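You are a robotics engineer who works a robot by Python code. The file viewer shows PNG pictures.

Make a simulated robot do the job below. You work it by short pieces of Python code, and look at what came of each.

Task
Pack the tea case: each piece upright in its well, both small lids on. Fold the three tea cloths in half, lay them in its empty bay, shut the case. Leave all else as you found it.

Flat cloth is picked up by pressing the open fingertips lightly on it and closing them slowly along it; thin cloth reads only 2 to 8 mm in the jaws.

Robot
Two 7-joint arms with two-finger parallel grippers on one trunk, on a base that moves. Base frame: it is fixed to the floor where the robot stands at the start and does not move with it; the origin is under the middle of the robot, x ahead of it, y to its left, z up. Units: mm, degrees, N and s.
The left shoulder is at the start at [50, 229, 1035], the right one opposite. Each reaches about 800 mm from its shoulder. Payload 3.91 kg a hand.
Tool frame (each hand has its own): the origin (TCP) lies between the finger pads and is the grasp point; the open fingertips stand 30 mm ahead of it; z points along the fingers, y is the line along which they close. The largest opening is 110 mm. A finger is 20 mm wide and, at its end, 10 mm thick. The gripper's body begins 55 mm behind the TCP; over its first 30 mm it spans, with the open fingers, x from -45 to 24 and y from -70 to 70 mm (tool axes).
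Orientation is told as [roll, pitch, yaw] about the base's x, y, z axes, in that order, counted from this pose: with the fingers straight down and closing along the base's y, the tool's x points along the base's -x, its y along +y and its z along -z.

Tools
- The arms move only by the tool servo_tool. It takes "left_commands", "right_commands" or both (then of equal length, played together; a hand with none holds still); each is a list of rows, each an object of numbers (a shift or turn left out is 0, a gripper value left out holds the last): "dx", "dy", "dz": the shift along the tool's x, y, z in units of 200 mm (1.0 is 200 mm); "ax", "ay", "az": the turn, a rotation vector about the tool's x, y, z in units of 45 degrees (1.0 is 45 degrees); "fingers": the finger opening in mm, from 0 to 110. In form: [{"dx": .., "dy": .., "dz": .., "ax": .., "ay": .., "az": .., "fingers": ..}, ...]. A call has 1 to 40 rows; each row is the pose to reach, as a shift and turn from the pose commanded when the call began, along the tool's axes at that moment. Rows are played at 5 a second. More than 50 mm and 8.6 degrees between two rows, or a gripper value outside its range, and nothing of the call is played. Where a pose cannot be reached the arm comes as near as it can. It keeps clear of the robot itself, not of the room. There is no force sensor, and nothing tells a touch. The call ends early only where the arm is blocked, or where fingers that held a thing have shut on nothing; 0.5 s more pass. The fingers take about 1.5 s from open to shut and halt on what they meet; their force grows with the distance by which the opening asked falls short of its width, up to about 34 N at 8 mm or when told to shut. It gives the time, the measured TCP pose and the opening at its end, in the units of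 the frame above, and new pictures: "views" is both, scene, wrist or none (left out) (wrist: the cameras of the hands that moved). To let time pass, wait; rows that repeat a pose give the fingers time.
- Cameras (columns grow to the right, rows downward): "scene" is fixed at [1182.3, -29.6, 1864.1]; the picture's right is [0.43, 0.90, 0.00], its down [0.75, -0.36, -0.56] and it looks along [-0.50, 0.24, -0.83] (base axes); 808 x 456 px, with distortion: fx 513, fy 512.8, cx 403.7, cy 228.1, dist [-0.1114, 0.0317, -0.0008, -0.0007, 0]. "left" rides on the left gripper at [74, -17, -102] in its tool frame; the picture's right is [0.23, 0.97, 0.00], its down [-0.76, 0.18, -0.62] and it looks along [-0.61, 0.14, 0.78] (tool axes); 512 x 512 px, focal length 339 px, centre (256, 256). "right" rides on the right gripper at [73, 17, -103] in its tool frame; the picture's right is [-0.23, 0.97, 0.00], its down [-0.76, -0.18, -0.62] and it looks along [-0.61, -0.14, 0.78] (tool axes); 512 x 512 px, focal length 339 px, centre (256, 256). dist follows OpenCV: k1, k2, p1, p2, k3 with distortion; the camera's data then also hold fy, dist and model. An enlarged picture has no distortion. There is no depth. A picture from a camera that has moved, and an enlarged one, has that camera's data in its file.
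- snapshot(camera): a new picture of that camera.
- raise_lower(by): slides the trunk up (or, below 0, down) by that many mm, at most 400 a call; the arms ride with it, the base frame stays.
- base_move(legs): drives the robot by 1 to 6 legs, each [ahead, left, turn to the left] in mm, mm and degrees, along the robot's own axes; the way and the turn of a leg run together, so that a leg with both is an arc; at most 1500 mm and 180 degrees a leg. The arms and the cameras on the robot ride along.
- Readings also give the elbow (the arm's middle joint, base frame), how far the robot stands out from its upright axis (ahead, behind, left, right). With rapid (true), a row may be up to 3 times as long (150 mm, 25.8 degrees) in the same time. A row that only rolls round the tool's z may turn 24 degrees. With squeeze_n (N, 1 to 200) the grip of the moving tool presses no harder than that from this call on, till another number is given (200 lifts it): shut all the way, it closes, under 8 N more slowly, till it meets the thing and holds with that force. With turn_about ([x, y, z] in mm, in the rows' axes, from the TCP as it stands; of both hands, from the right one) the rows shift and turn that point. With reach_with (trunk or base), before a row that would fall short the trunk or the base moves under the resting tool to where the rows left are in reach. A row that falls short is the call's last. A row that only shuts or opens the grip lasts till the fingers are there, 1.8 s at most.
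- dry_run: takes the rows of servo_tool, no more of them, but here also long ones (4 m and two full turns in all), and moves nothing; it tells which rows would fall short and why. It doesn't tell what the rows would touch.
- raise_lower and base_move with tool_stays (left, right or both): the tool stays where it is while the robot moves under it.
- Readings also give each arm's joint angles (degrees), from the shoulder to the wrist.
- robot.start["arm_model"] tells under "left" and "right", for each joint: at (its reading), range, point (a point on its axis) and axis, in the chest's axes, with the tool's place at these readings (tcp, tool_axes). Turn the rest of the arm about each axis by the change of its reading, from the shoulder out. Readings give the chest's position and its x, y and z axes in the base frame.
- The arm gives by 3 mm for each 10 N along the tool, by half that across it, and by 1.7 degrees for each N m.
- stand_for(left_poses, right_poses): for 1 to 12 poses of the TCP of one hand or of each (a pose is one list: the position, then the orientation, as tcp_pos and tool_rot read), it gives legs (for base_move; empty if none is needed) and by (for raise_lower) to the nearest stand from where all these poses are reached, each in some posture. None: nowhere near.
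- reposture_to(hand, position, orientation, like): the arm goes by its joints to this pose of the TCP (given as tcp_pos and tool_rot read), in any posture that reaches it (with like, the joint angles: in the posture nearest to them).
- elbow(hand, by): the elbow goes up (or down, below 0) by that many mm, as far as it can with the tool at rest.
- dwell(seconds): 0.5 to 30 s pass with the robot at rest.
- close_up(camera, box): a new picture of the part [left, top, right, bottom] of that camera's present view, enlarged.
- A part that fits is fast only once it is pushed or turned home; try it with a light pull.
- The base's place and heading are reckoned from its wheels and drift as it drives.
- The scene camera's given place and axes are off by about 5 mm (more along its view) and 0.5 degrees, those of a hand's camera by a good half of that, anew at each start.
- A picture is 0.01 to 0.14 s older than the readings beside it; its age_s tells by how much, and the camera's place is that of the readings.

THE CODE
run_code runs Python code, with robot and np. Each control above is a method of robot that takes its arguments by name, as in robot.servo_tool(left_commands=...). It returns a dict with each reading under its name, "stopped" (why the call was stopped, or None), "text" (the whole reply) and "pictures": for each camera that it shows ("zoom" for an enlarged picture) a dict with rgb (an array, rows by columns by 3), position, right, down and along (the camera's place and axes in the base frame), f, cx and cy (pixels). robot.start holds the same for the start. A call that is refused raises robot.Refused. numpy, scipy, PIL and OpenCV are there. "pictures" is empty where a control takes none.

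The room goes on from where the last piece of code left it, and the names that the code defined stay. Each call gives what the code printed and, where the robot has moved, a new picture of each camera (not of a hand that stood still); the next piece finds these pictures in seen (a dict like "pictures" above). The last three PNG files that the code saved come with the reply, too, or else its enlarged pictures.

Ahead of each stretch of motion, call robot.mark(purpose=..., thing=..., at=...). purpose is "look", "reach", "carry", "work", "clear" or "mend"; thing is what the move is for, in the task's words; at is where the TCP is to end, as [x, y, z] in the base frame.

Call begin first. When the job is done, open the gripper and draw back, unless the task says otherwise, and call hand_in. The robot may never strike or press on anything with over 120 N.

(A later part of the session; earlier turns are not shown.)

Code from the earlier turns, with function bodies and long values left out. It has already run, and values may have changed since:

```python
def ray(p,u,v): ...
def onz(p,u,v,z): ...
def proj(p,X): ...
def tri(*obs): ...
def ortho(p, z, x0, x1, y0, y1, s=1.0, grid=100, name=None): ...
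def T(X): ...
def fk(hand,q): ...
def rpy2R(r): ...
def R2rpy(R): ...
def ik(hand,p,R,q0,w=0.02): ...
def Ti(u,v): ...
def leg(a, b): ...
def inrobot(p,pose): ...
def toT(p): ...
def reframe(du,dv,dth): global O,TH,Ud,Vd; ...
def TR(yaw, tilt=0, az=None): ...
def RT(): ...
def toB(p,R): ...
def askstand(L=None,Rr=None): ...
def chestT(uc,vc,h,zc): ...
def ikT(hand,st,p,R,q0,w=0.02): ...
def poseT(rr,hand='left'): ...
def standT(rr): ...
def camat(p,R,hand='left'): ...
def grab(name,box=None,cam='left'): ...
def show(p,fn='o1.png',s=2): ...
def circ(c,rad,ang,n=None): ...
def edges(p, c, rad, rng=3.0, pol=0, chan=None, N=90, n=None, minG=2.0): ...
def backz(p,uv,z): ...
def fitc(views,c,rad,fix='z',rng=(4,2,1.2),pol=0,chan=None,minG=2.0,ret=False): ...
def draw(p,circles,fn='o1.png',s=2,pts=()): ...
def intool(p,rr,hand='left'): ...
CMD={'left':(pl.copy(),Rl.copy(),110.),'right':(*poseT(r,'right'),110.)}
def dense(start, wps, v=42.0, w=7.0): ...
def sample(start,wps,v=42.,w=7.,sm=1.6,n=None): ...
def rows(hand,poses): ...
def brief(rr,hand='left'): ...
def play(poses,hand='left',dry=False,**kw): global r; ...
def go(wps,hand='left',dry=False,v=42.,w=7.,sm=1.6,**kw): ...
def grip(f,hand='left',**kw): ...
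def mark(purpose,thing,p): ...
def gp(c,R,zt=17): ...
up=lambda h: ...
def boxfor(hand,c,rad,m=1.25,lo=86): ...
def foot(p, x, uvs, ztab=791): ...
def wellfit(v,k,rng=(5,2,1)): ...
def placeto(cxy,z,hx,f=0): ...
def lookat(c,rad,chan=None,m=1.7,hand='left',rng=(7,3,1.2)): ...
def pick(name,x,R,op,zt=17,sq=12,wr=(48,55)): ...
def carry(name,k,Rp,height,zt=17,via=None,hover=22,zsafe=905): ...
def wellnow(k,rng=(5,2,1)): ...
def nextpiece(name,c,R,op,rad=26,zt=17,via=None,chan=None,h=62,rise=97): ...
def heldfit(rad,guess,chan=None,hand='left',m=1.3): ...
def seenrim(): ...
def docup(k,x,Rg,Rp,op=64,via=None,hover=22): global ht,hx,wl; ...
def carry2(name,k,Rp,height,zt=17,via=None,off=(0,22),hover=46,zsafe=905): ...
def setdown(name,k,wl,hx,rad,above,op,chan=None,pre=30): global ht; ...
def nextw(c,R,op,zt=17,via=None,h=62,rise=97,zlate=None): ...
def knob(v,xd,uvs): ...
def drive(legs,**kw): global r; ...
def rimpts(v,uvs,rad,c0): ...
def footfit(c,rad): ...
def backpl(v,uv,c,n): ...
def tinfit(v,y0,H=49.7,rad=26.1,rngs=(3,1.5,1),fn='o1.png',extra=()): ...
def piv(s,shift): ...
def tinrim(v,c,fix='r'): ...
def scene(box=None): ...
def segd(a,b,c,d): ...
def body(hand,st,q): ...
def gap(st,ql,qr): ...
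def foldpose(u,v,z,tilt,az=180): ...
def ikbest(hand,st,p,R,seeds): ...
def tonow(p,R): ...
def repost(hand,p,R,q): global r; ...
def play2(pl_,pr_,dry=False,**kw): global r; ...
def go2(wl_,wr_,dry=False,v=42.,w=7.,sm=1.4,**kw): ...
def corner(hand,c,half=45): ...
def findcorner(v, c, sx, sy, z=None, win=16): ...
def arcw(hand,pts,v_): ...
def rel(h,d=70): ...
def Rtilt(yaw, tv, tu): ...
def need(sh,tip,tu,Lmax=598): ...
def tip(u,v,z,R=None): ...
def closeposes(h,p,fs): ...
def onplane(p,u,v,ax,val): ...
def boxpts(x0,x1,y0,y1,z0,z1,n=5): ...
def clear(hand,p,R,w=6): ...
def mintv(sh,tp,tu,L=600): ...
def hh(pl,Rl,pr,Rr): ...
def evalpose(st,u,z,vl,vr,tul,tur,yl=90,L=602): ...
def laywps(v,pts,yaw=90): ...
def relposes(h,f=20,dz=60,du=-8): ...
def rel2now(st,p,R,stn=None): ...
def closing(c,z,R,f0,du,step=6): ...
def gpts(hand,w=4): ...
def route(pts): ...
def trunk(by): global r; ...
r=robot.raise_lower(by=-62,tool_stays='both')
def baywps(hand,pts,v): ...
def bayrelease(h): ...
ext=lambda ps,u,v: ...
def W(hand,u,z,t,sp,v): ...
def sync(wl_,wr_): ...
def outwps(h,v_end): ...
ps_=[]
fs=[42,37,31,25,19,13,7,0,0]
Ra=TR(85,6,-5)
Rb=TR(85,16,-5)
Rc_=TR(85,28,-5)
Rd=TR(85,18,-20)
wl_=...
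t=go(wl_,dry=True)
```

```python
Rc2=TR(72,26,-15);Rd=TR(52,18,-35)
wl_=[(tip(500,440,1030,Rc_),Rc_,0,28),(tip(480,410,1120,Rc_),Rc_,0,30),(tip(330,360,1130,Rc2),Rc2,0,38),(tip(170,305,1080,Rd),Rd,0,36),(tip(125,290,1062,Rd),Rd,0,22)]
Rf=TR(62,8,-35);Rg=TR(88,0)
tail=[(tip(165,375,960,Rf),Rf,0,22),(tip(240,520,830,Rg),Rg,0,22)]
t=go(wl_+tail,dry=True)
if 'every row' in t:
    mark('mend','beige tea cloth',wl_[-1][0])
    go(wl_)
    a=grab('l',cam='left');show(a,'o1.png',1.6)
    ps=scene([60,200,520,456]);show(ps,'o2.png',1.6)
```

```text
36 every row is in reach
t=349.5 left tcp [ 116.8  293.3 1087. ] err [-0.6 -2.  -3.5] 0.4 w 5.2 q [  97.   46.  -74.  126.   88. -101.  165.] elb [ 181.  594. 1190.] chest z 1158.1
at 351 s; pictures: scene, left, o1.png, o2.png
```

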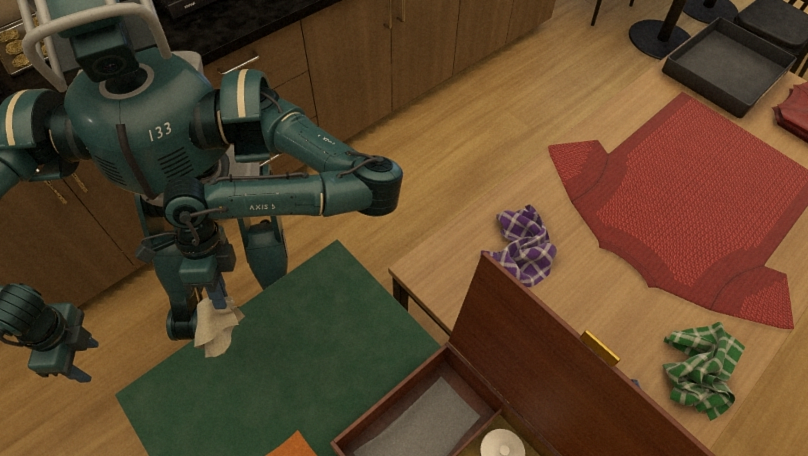

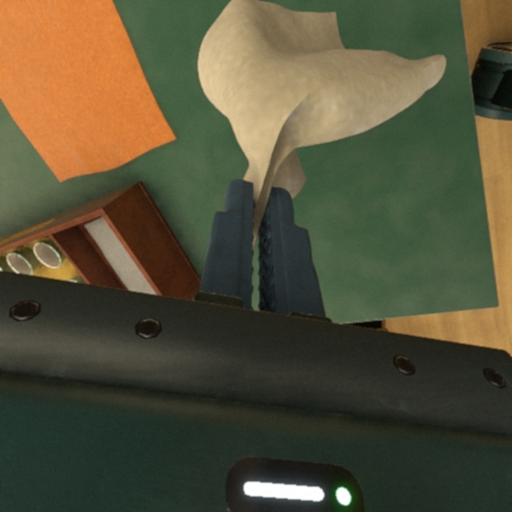

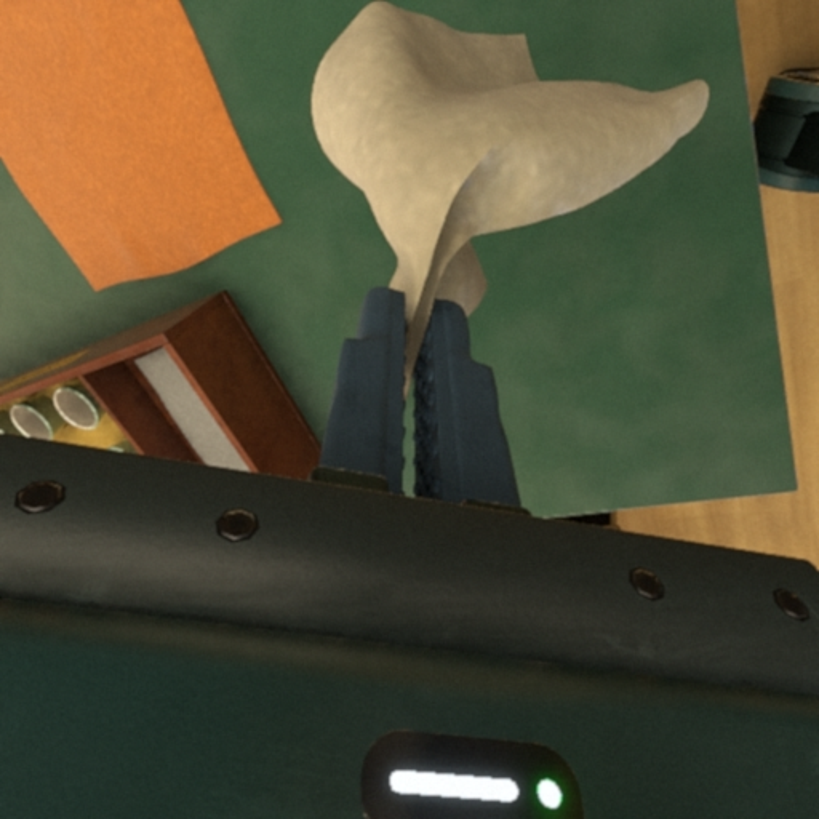

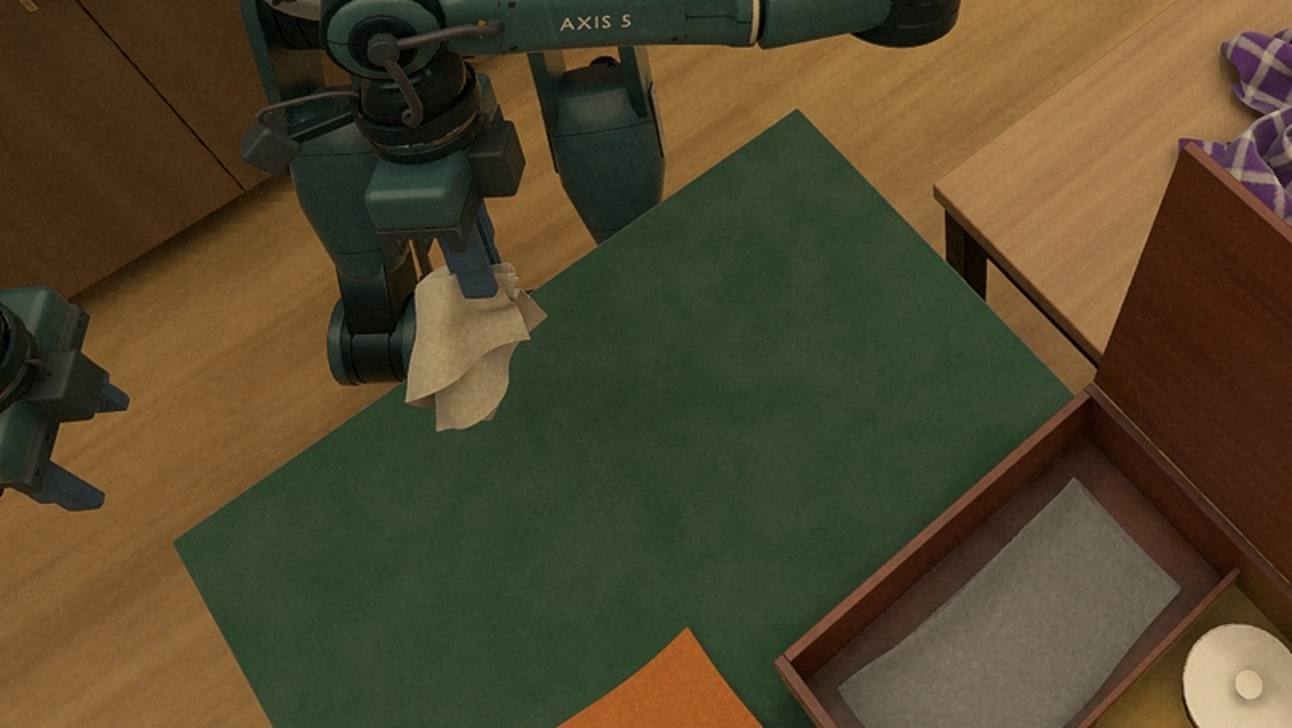

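```python
z=scene([170,280,290,370]);show(z,'o1.png',1.5)
z=grab('l',[170,0,470,300],'left');show(z,'o2.png',2)
print(r['left_gripper_width'])
```

```text
5.2
at 351 s; pictures: o1.png, o2.png
```

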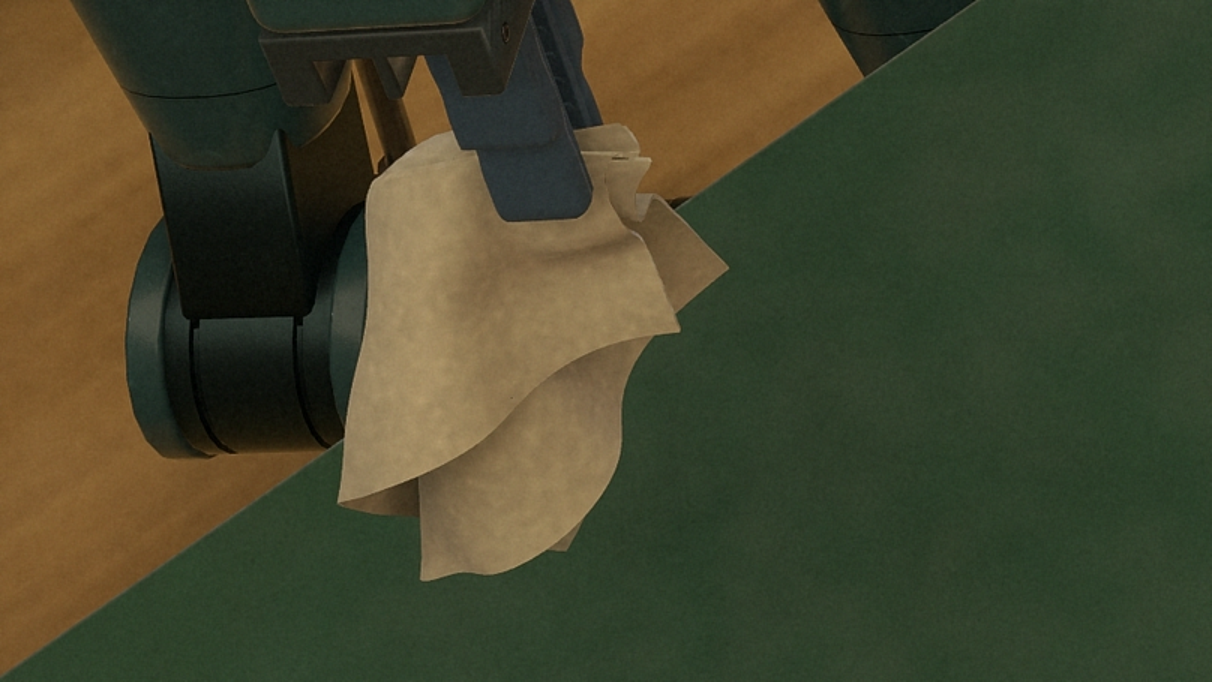

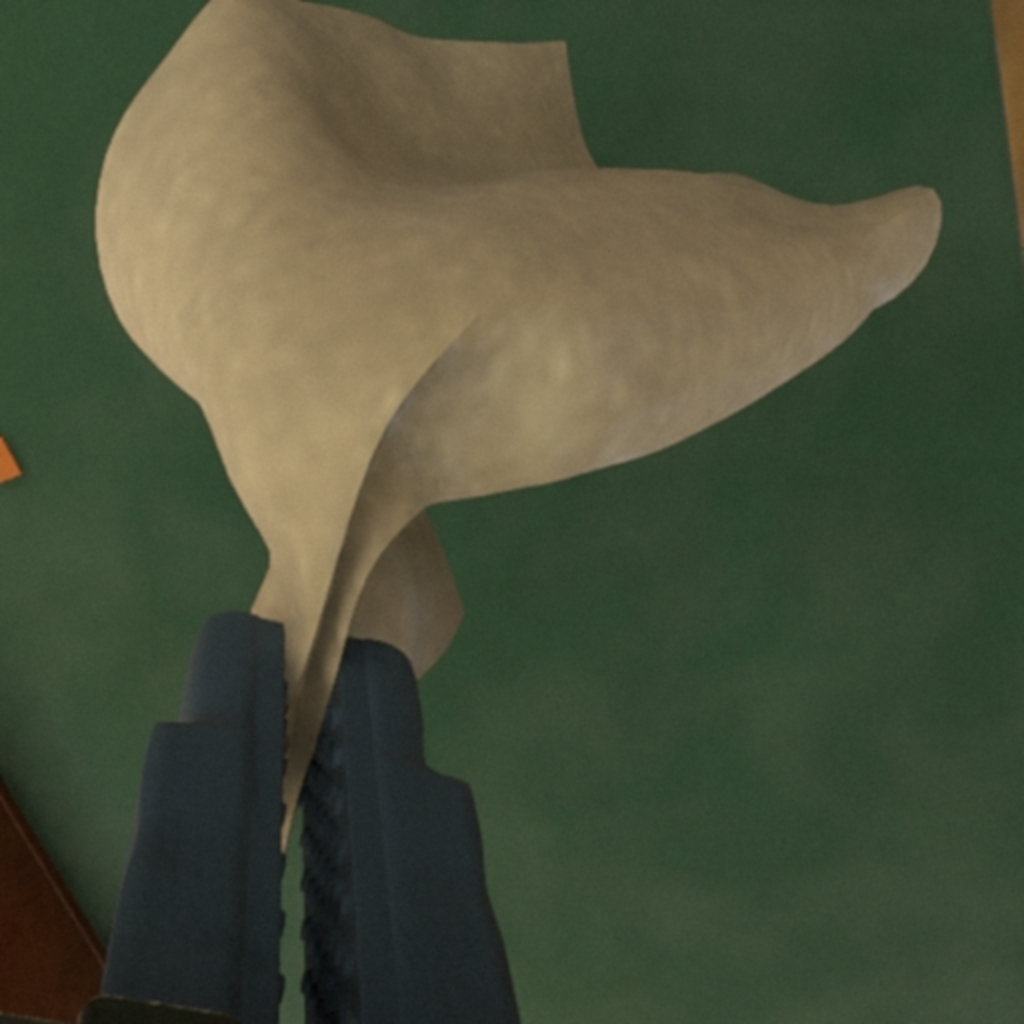

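```python
Rf=TR(62,8,-35);Rg=TR(88,0)
wl_=[(tip(118,288,1035,Rd),Rd,0,18),(tip(138,335,1008,Rd),Rd,0,24),(tip(175,405,935,Rf),Rf,0,24),(tip(215,475,865,TR(78)),TR(78),0,24),(tip(243,522,826,Rg),Rg,0,20)]
t=go(wl_,dry=True)
if 'every row' in t:
    mark('mend','beige tea cloth',wl_[-1][0])
    go(wl_)
    a=grab('l',cam='left');show(a,'o1.png',1.6)
    ps=scene([180,230,440,400]);show(ps,'o2.png',1.6)
```

```text
18 every row is in reach
t=355.0 left tcp [243.2 522.5 855.3] err [ 0.2  0.5 -0.7] 0.8 w 5.0 q [ 66.  82. -85. 109.  80. -74. 151.] elb [  95.  766. 1134.] chest z 1158.1
at 355 s; pictures: scene, left, o1.png, o2.png
```

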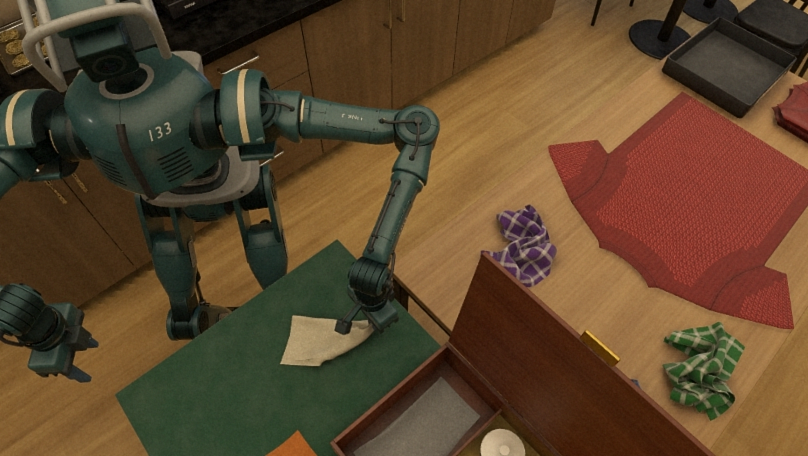

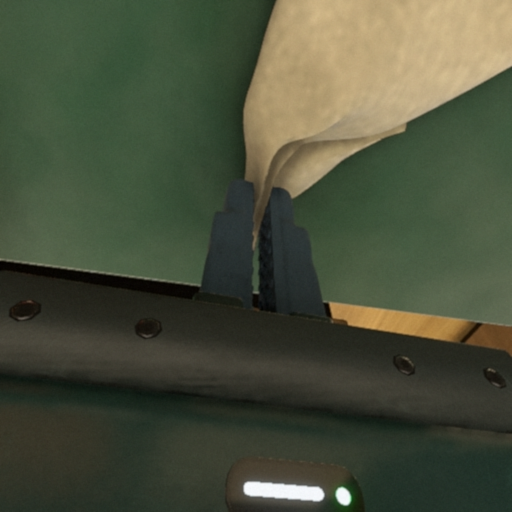

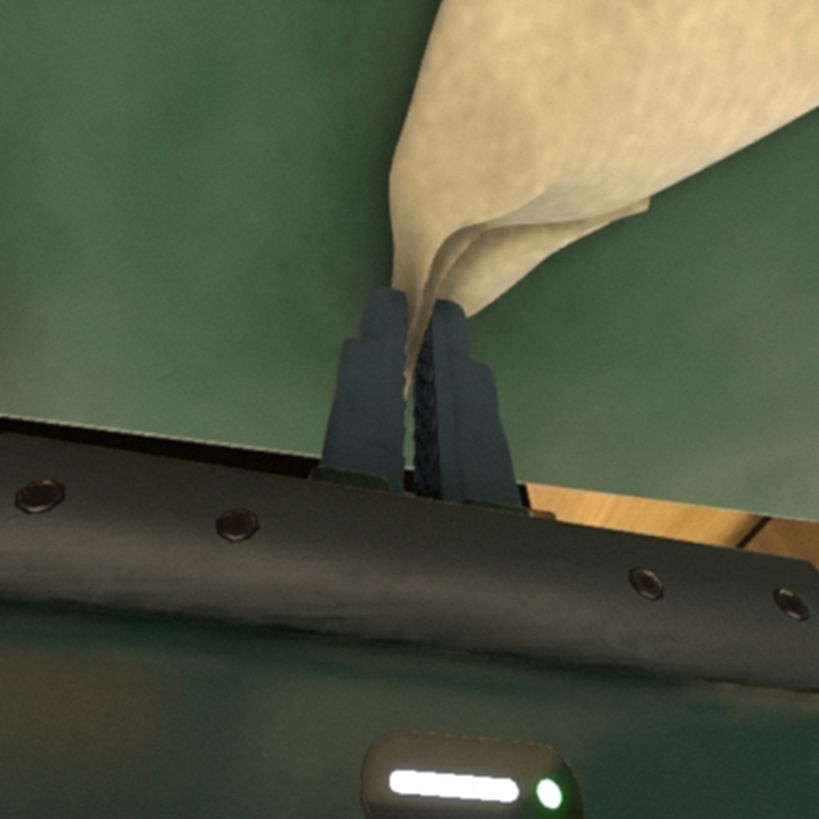

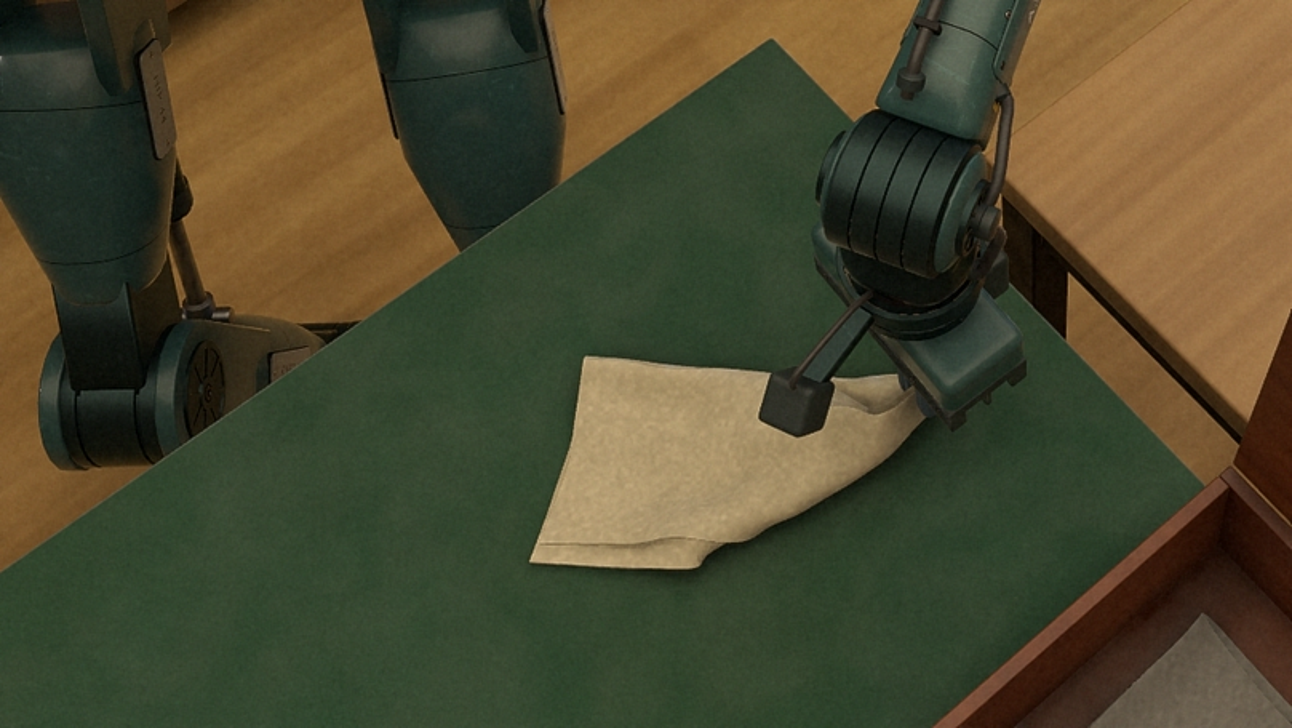

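```python
stN=chestT(-296,432,0,1158)
Rl0=TR(-58);Rr0=TR(105)
pL,RL=rel2now(stN,tip(165,325,925,Rl0),Rl0);pR,RR=rel2now(stN,tip(150,90,930,Rr0),Rr0)
p,R,_=CMD['left']
s1=(p,R,24)
wl_=[(p+up(70),R,40,25),(np.array([215,400,975.]),TR(20),44,42),(np.array([110,190,970.]),TR(-50),44,42),(pL,RL,44,42)]
wr_=[(pR,RR,44,42)]
A=sample(s1,wl_,42,8,1.3);n=len(A)
B=sample(CMD['right'],wr_,42,7,1.3);B=B+[B[-1]]*(n+1-len(B))
t=play2([s1]+A,B,dry=True);print(pL,pR)
```

```text
28 left hand would fall short: row 28 (row 28: the arm would meet the robot's body; short by 7.0 mm and 182.0 degrees; no clear posture reaches the last pose from here; it does with the base 100.0 mm ahead and 0.0 to the left; with reach_with the robot looks for a place from which the rows are in reach)
[ 22.3  38.4 955.1] [-123.7 -146.4  960.1]
at 355 s; pictures: scene
```

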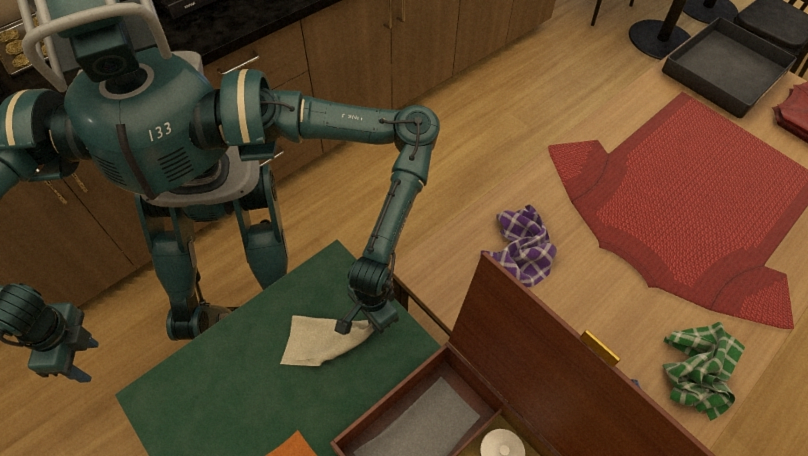

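```python
wl_=[(p+up(60),R,40,25),(tip(200,420,925,TR(20)),TR(20),44,42),(tip(160,325,915,Rl0),Rl0,44,42)]
A=sample(s1,wl_,42,8,1.3);n=len(A)
B=sample(CMD['right'],wr_,42,7,1.3);B=B+[B[-1]]*(n+1-len(B))
t=play2([s1]+A,B,dry=True)
if 'every row' in t:
    mark('mend','beige tea cloth',wl_[-1][0])
    play2([s1]+A,B)
    N0=grab('l',cam='left')
    cl=CMD['left'];drive(route([(-297,432,0)]),tool_stays='left');CMD['left']=cl;brief(r);brief(r,'right');print(r['text'][-80:])
    N1=grab('l',cam='left');show(N1,'o1.png',2)
    ps=scene([220,260,420,400]);show(ps,'o2.png',1.5)
    ortho(N1,807,40,300,240,560,3,20,'o3.png')
```

```text
23 every row is in reach
t=359.9 left tcp [159.4 324.6 941.8] err [-0.6 -0.4 -3.2] 0.4 w 43.4 q [ 81.  52. -84. 114.  85. -91.  39.] elb [ 175.  623. 1129.] chest z 1158.5 
t=359.9 right tcp [-124.8 -147.3  960.3] err [-1.2 -0.9  0.2] 0.4 w 44.7 q [ 79.  66. -78. 103.  86. -93. -69.] elb [-426. -135. 1136.] chest z 1158.5 
base [-295.4  431. ] -1.3 None
t=365.2 left tcp [157.2 315.6 942.5] err [-0.6 -0.3 -3.2] 0.4 w 43.4 q [ 84.  -7. -87.  67.  83. -92.  15.] elb [  57.  598. 1129.] chest z 1159.4 
t=365.2 left tcp [157.2 315.6 942.5] err [-2.8 -9.4 -2.5] 1.4 w 43.4 q [ 84.  -7. -87.  67.  83. -92.  15.] elb [  57.  598. 1129.] chest z 1159.4 
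t=365.2 right tcp [139.1  81.3 960.2] err [-0.5 -1.4  0.2] 0.4 w 44.7 q [ 79.  66. -78. 103.  86. -92. -69.] elb [-118.  -76. 1137.] chest z 1159.4 
: [[0.9608, 0.2774, 0.0003], [-0.2774, 0.9608, 0.0002], [-0.0003, -0.0003, 1.0]]
at 365 s; pictures: scene, right, left, o1.png, o2.png, o3.png
```

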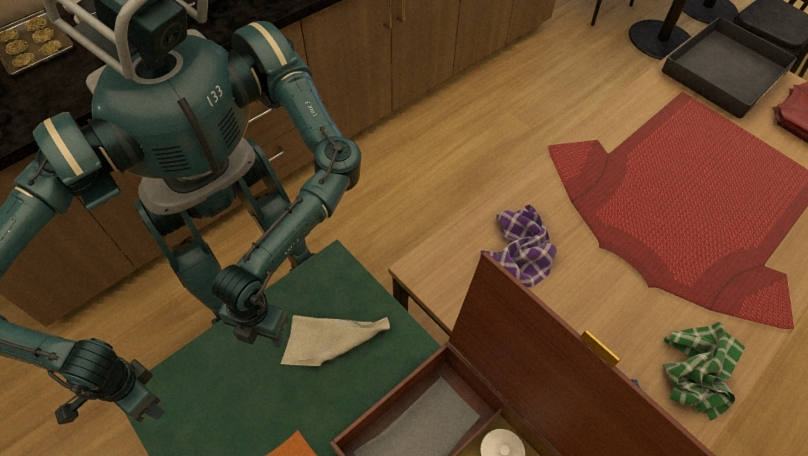

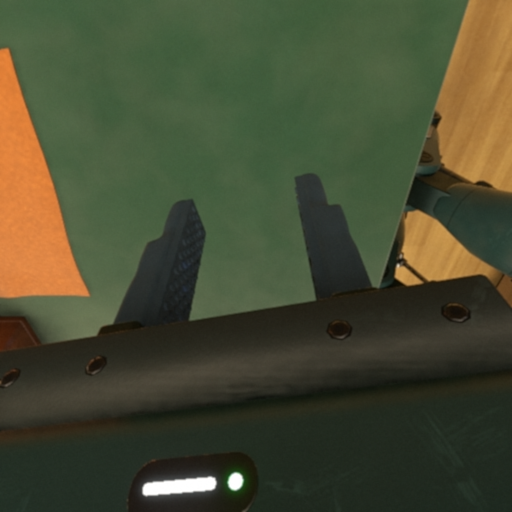

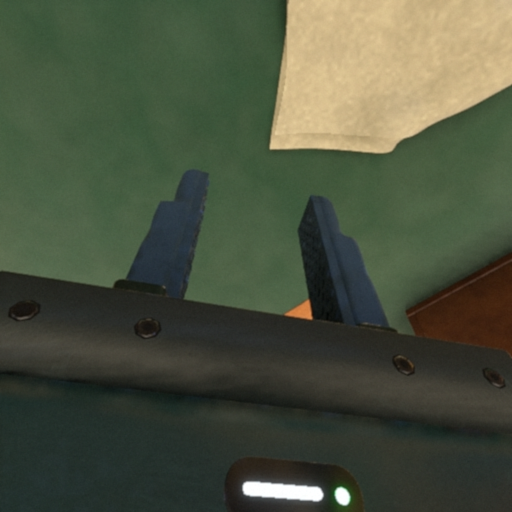

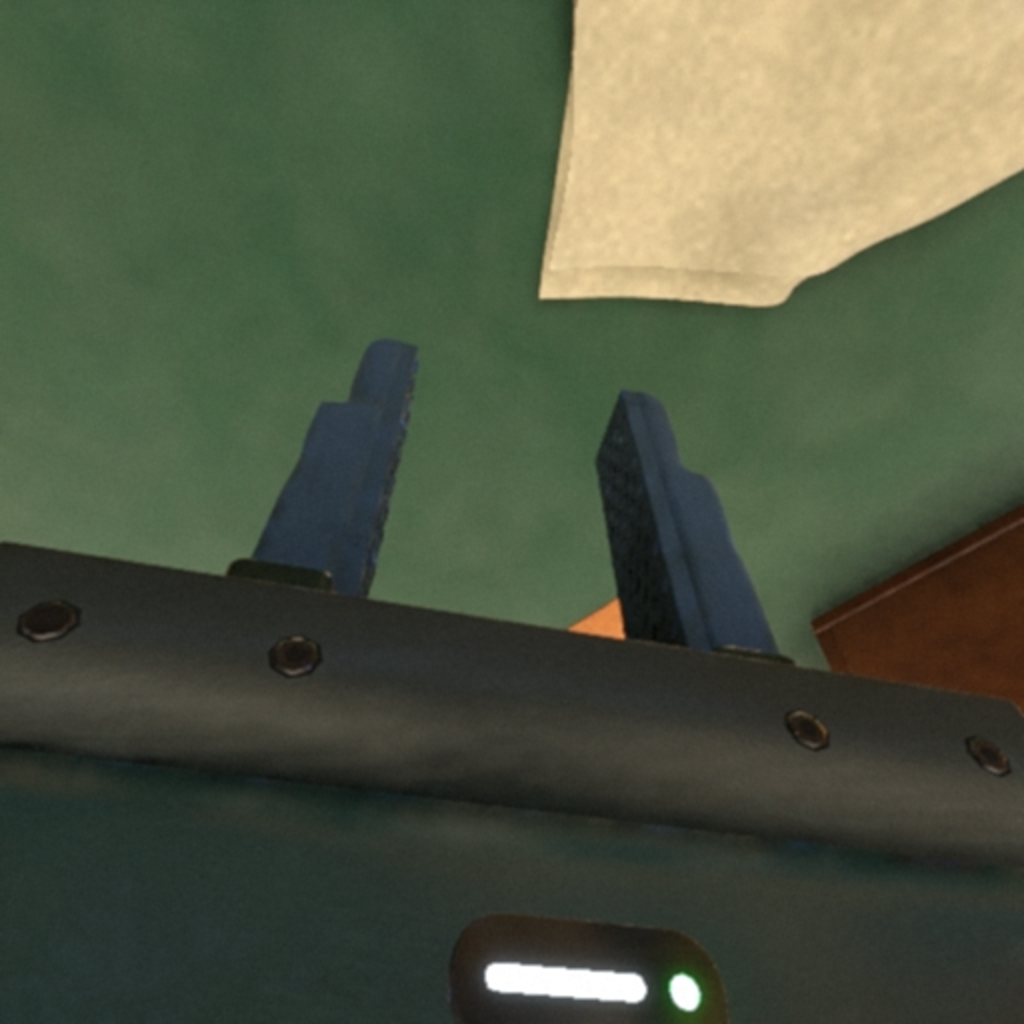

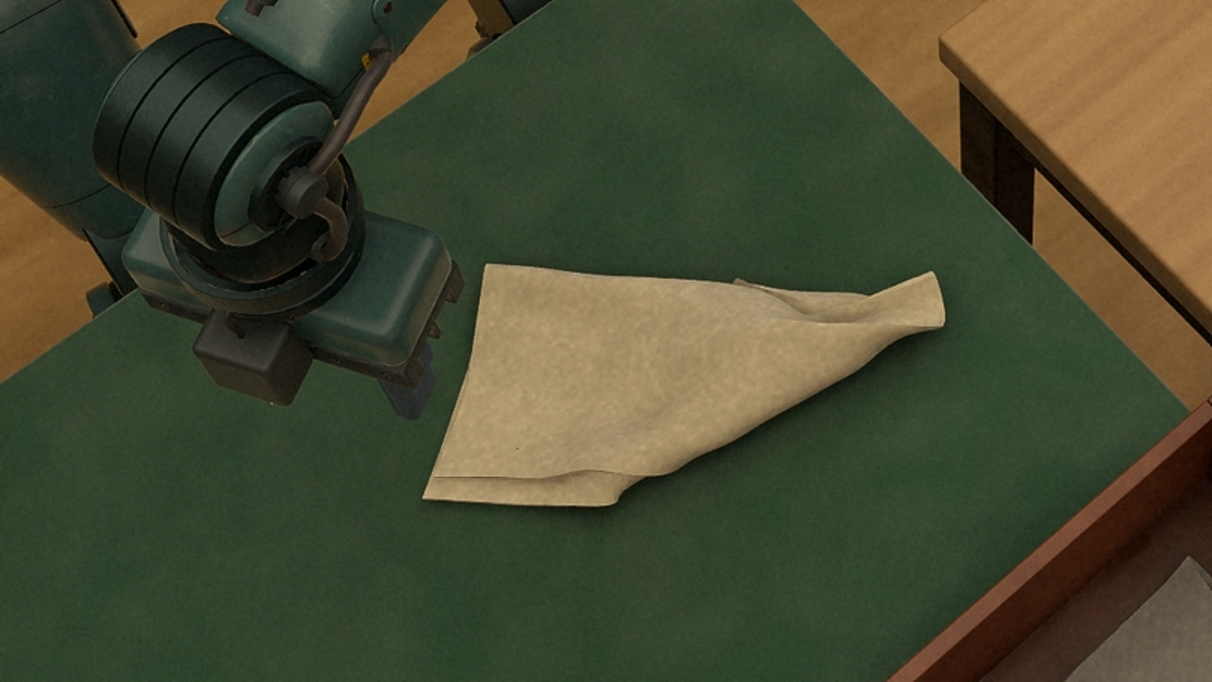

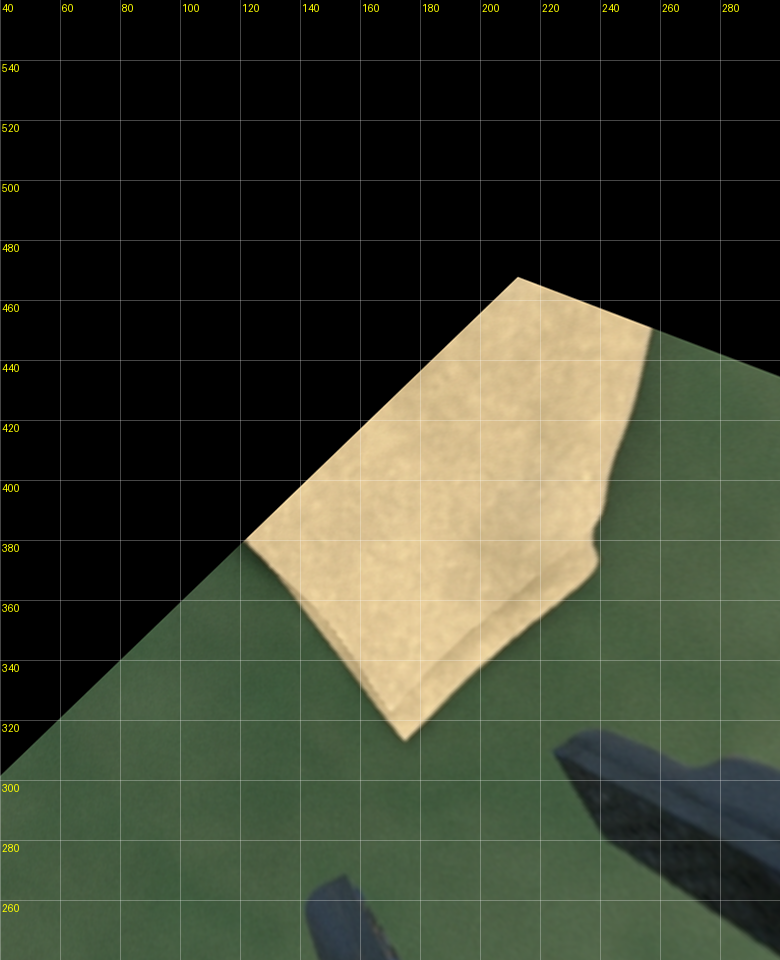

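```python
p,R=poseT(r,'left');CMD['left']=(p+[0,0,1.0],R,44)
dn=lambda a:np.array([np.cos(np.radians(a)),np.sin(np.radians(a))])
c=np.array([170,323.])+19*dn(130)+31*dn(40);Rl0=TR(-50)
wl_=[(tip(*c,835,Rl0),Rl0,46,30),(tip(*c,809,Rl0),Rl0,46,9)]
t=go(wl_,dry=True)
if 'every row' in t:
    mark('mend','beige tea cloth',wl_[-1][0])
    go(wl_,sm=1.2)
    a=grab('l',[110,70,400,360],'left');show(a,'o1.png',1.6)
```

```text
8 every row is in reach
t=367.6 left tcp [181.6 357.9 838.7] err [ 0.1  0.4 -0.3] 0.2 w 45.4 q [ 74.  -2. -91.  64.  75. -82.  18.] elb [  50.  625. 1073.] chest z 1159.4
at 368 s; pictures: scene, left, o1.png
```

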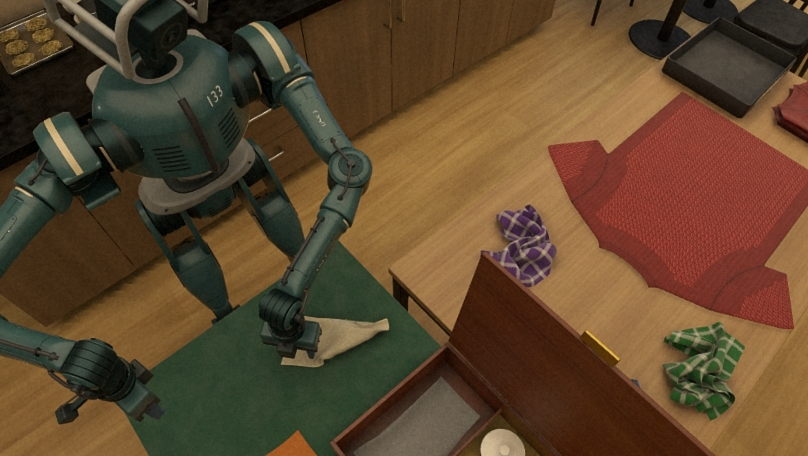

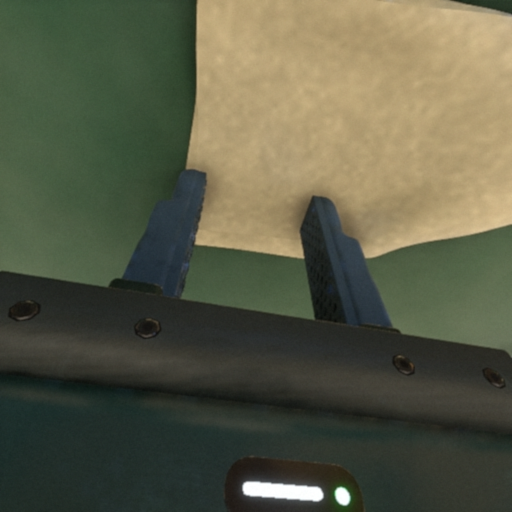

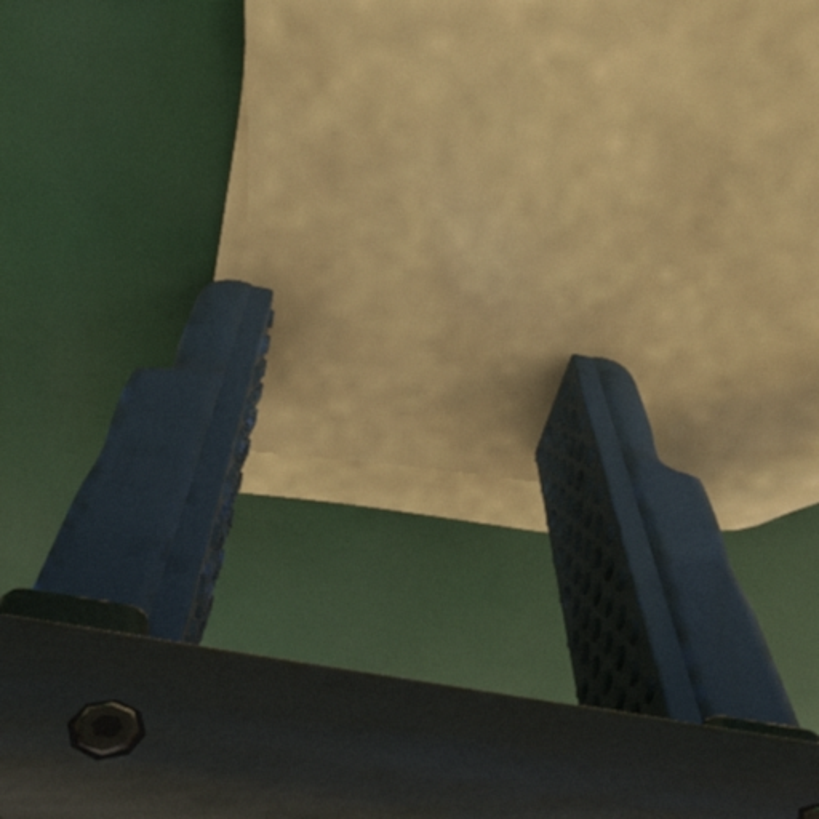

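```python
import inspect
pl=grab('l',cam='left');pr=grab('r',cam='right');ps=scene()
show(pl,'o1.png',2)
ortho(ps,804,-20,450,150,620,2,50,'o2.png')
ortho(pr,804,0,400,200,600,2,50,'o3.png')
print(CMD['left'],CMD['right']);print(c,Rl0)
print(globals().get('du'))
brief(r);brief(r,'right')
```

```text
(array([181.5, 357.5, 839. ]), array([[-0.6,  0.8,  0. ],
       [ 0.8,  0.6,  0. ],
       [ 0. ,  0. , -1. ]]), 46.0) (array([139.6,  82.7, 960. ]), array([[ 0.2, -1. , -0. ],
       [-1. , -0.2, -0. ],
       [-0. , -0. , -1. ]]), 44.0)
[181.5 357.5] [[-0.6  0.8  0. ]
 [ 0.8  0.6  0. ]
 [ 0.   0.  -1. ]]
None
t=367.6 left tcp [181.6 357.9 838.7] err [ 0.1  0.4 -0.3] 0.2 w 45.4 q [ 74.  -2. -91.  64.  75. -82.  18.] elb [  50.  625. 1073.] chest z 1159.4 
t=367.6 right tcp [139.2  81.5 960.2] err [-0.4 -1.2  0.2] 0.4 w 44.7 q [ 79.  66. -78. 103.  86. -92. -69.] elb [-118.  -76. 1137.] chest z 1159.4
at 368 s; pictures: o1.png, o2.png, o3.png
```

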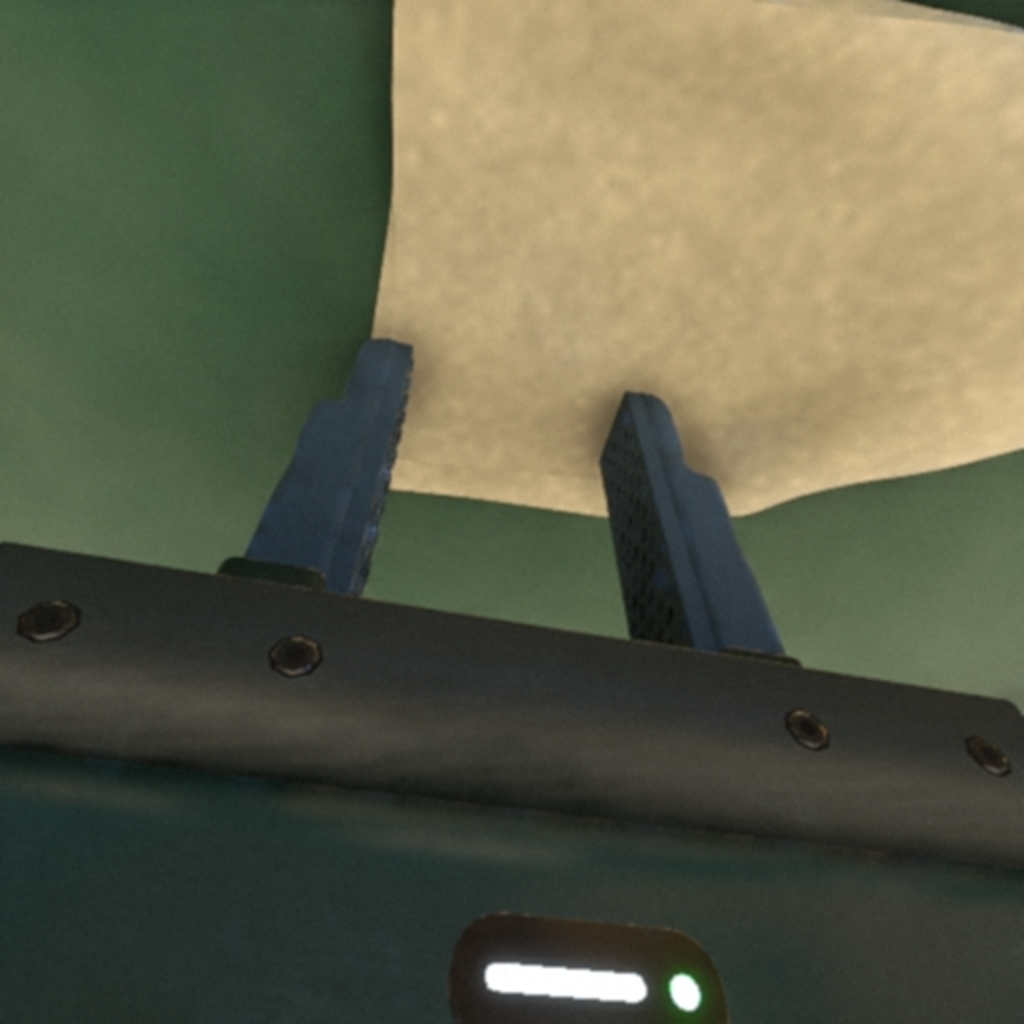

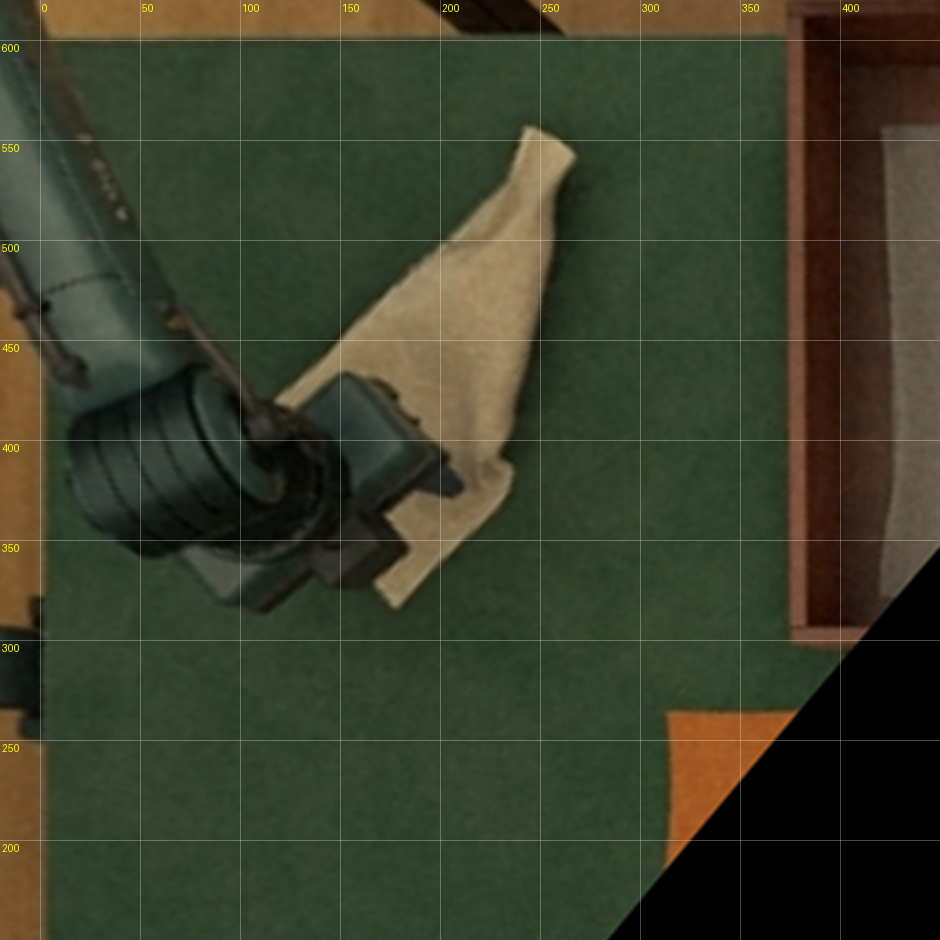

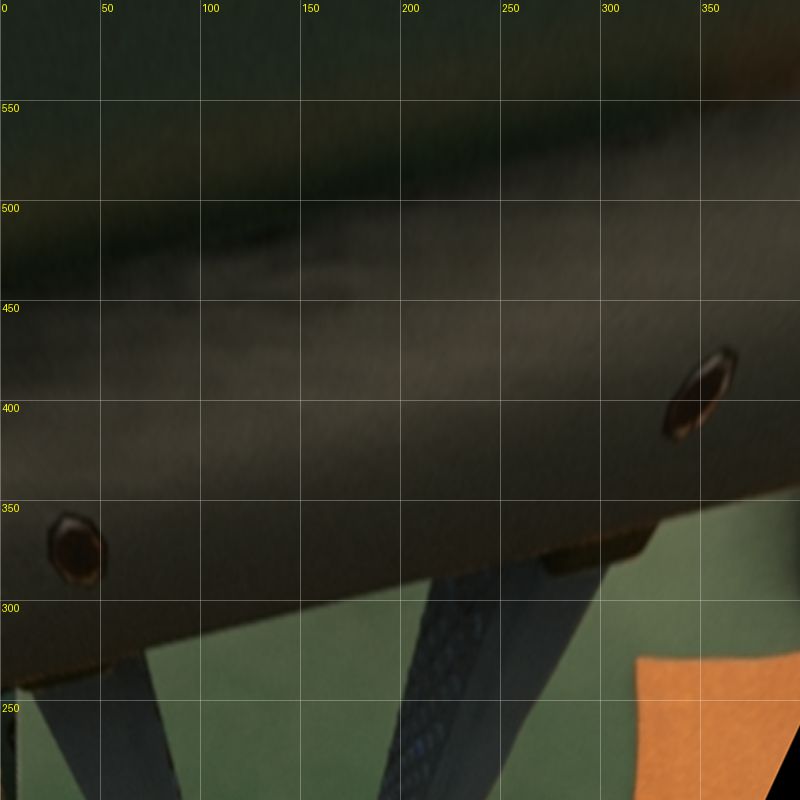

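```python
mark('mend','beige tea cloth',tip(c[0],c[1],807.5,Rl0))
ps_=closing(c,807.3,Rl0,46,0.56*dn(-50))
play(ps_,'left')
pl=grab('l',cam='left');show(pl,'o1.png',2)
ortho(scene(),804,50,350,250,600,3,50,'o2.png')
```

```text
t=375.6 left tcp [184.4 354.3 838.5] err [-0.1  0.2  0.6] 0.2 w 2.7 q [ 74.  -3. -92.  62.  77. -81.  17.] elb [  51.  620. 1077.] chest z 1159.8
at 376 s; pictures: scene, left, o1.png, o2.png
```

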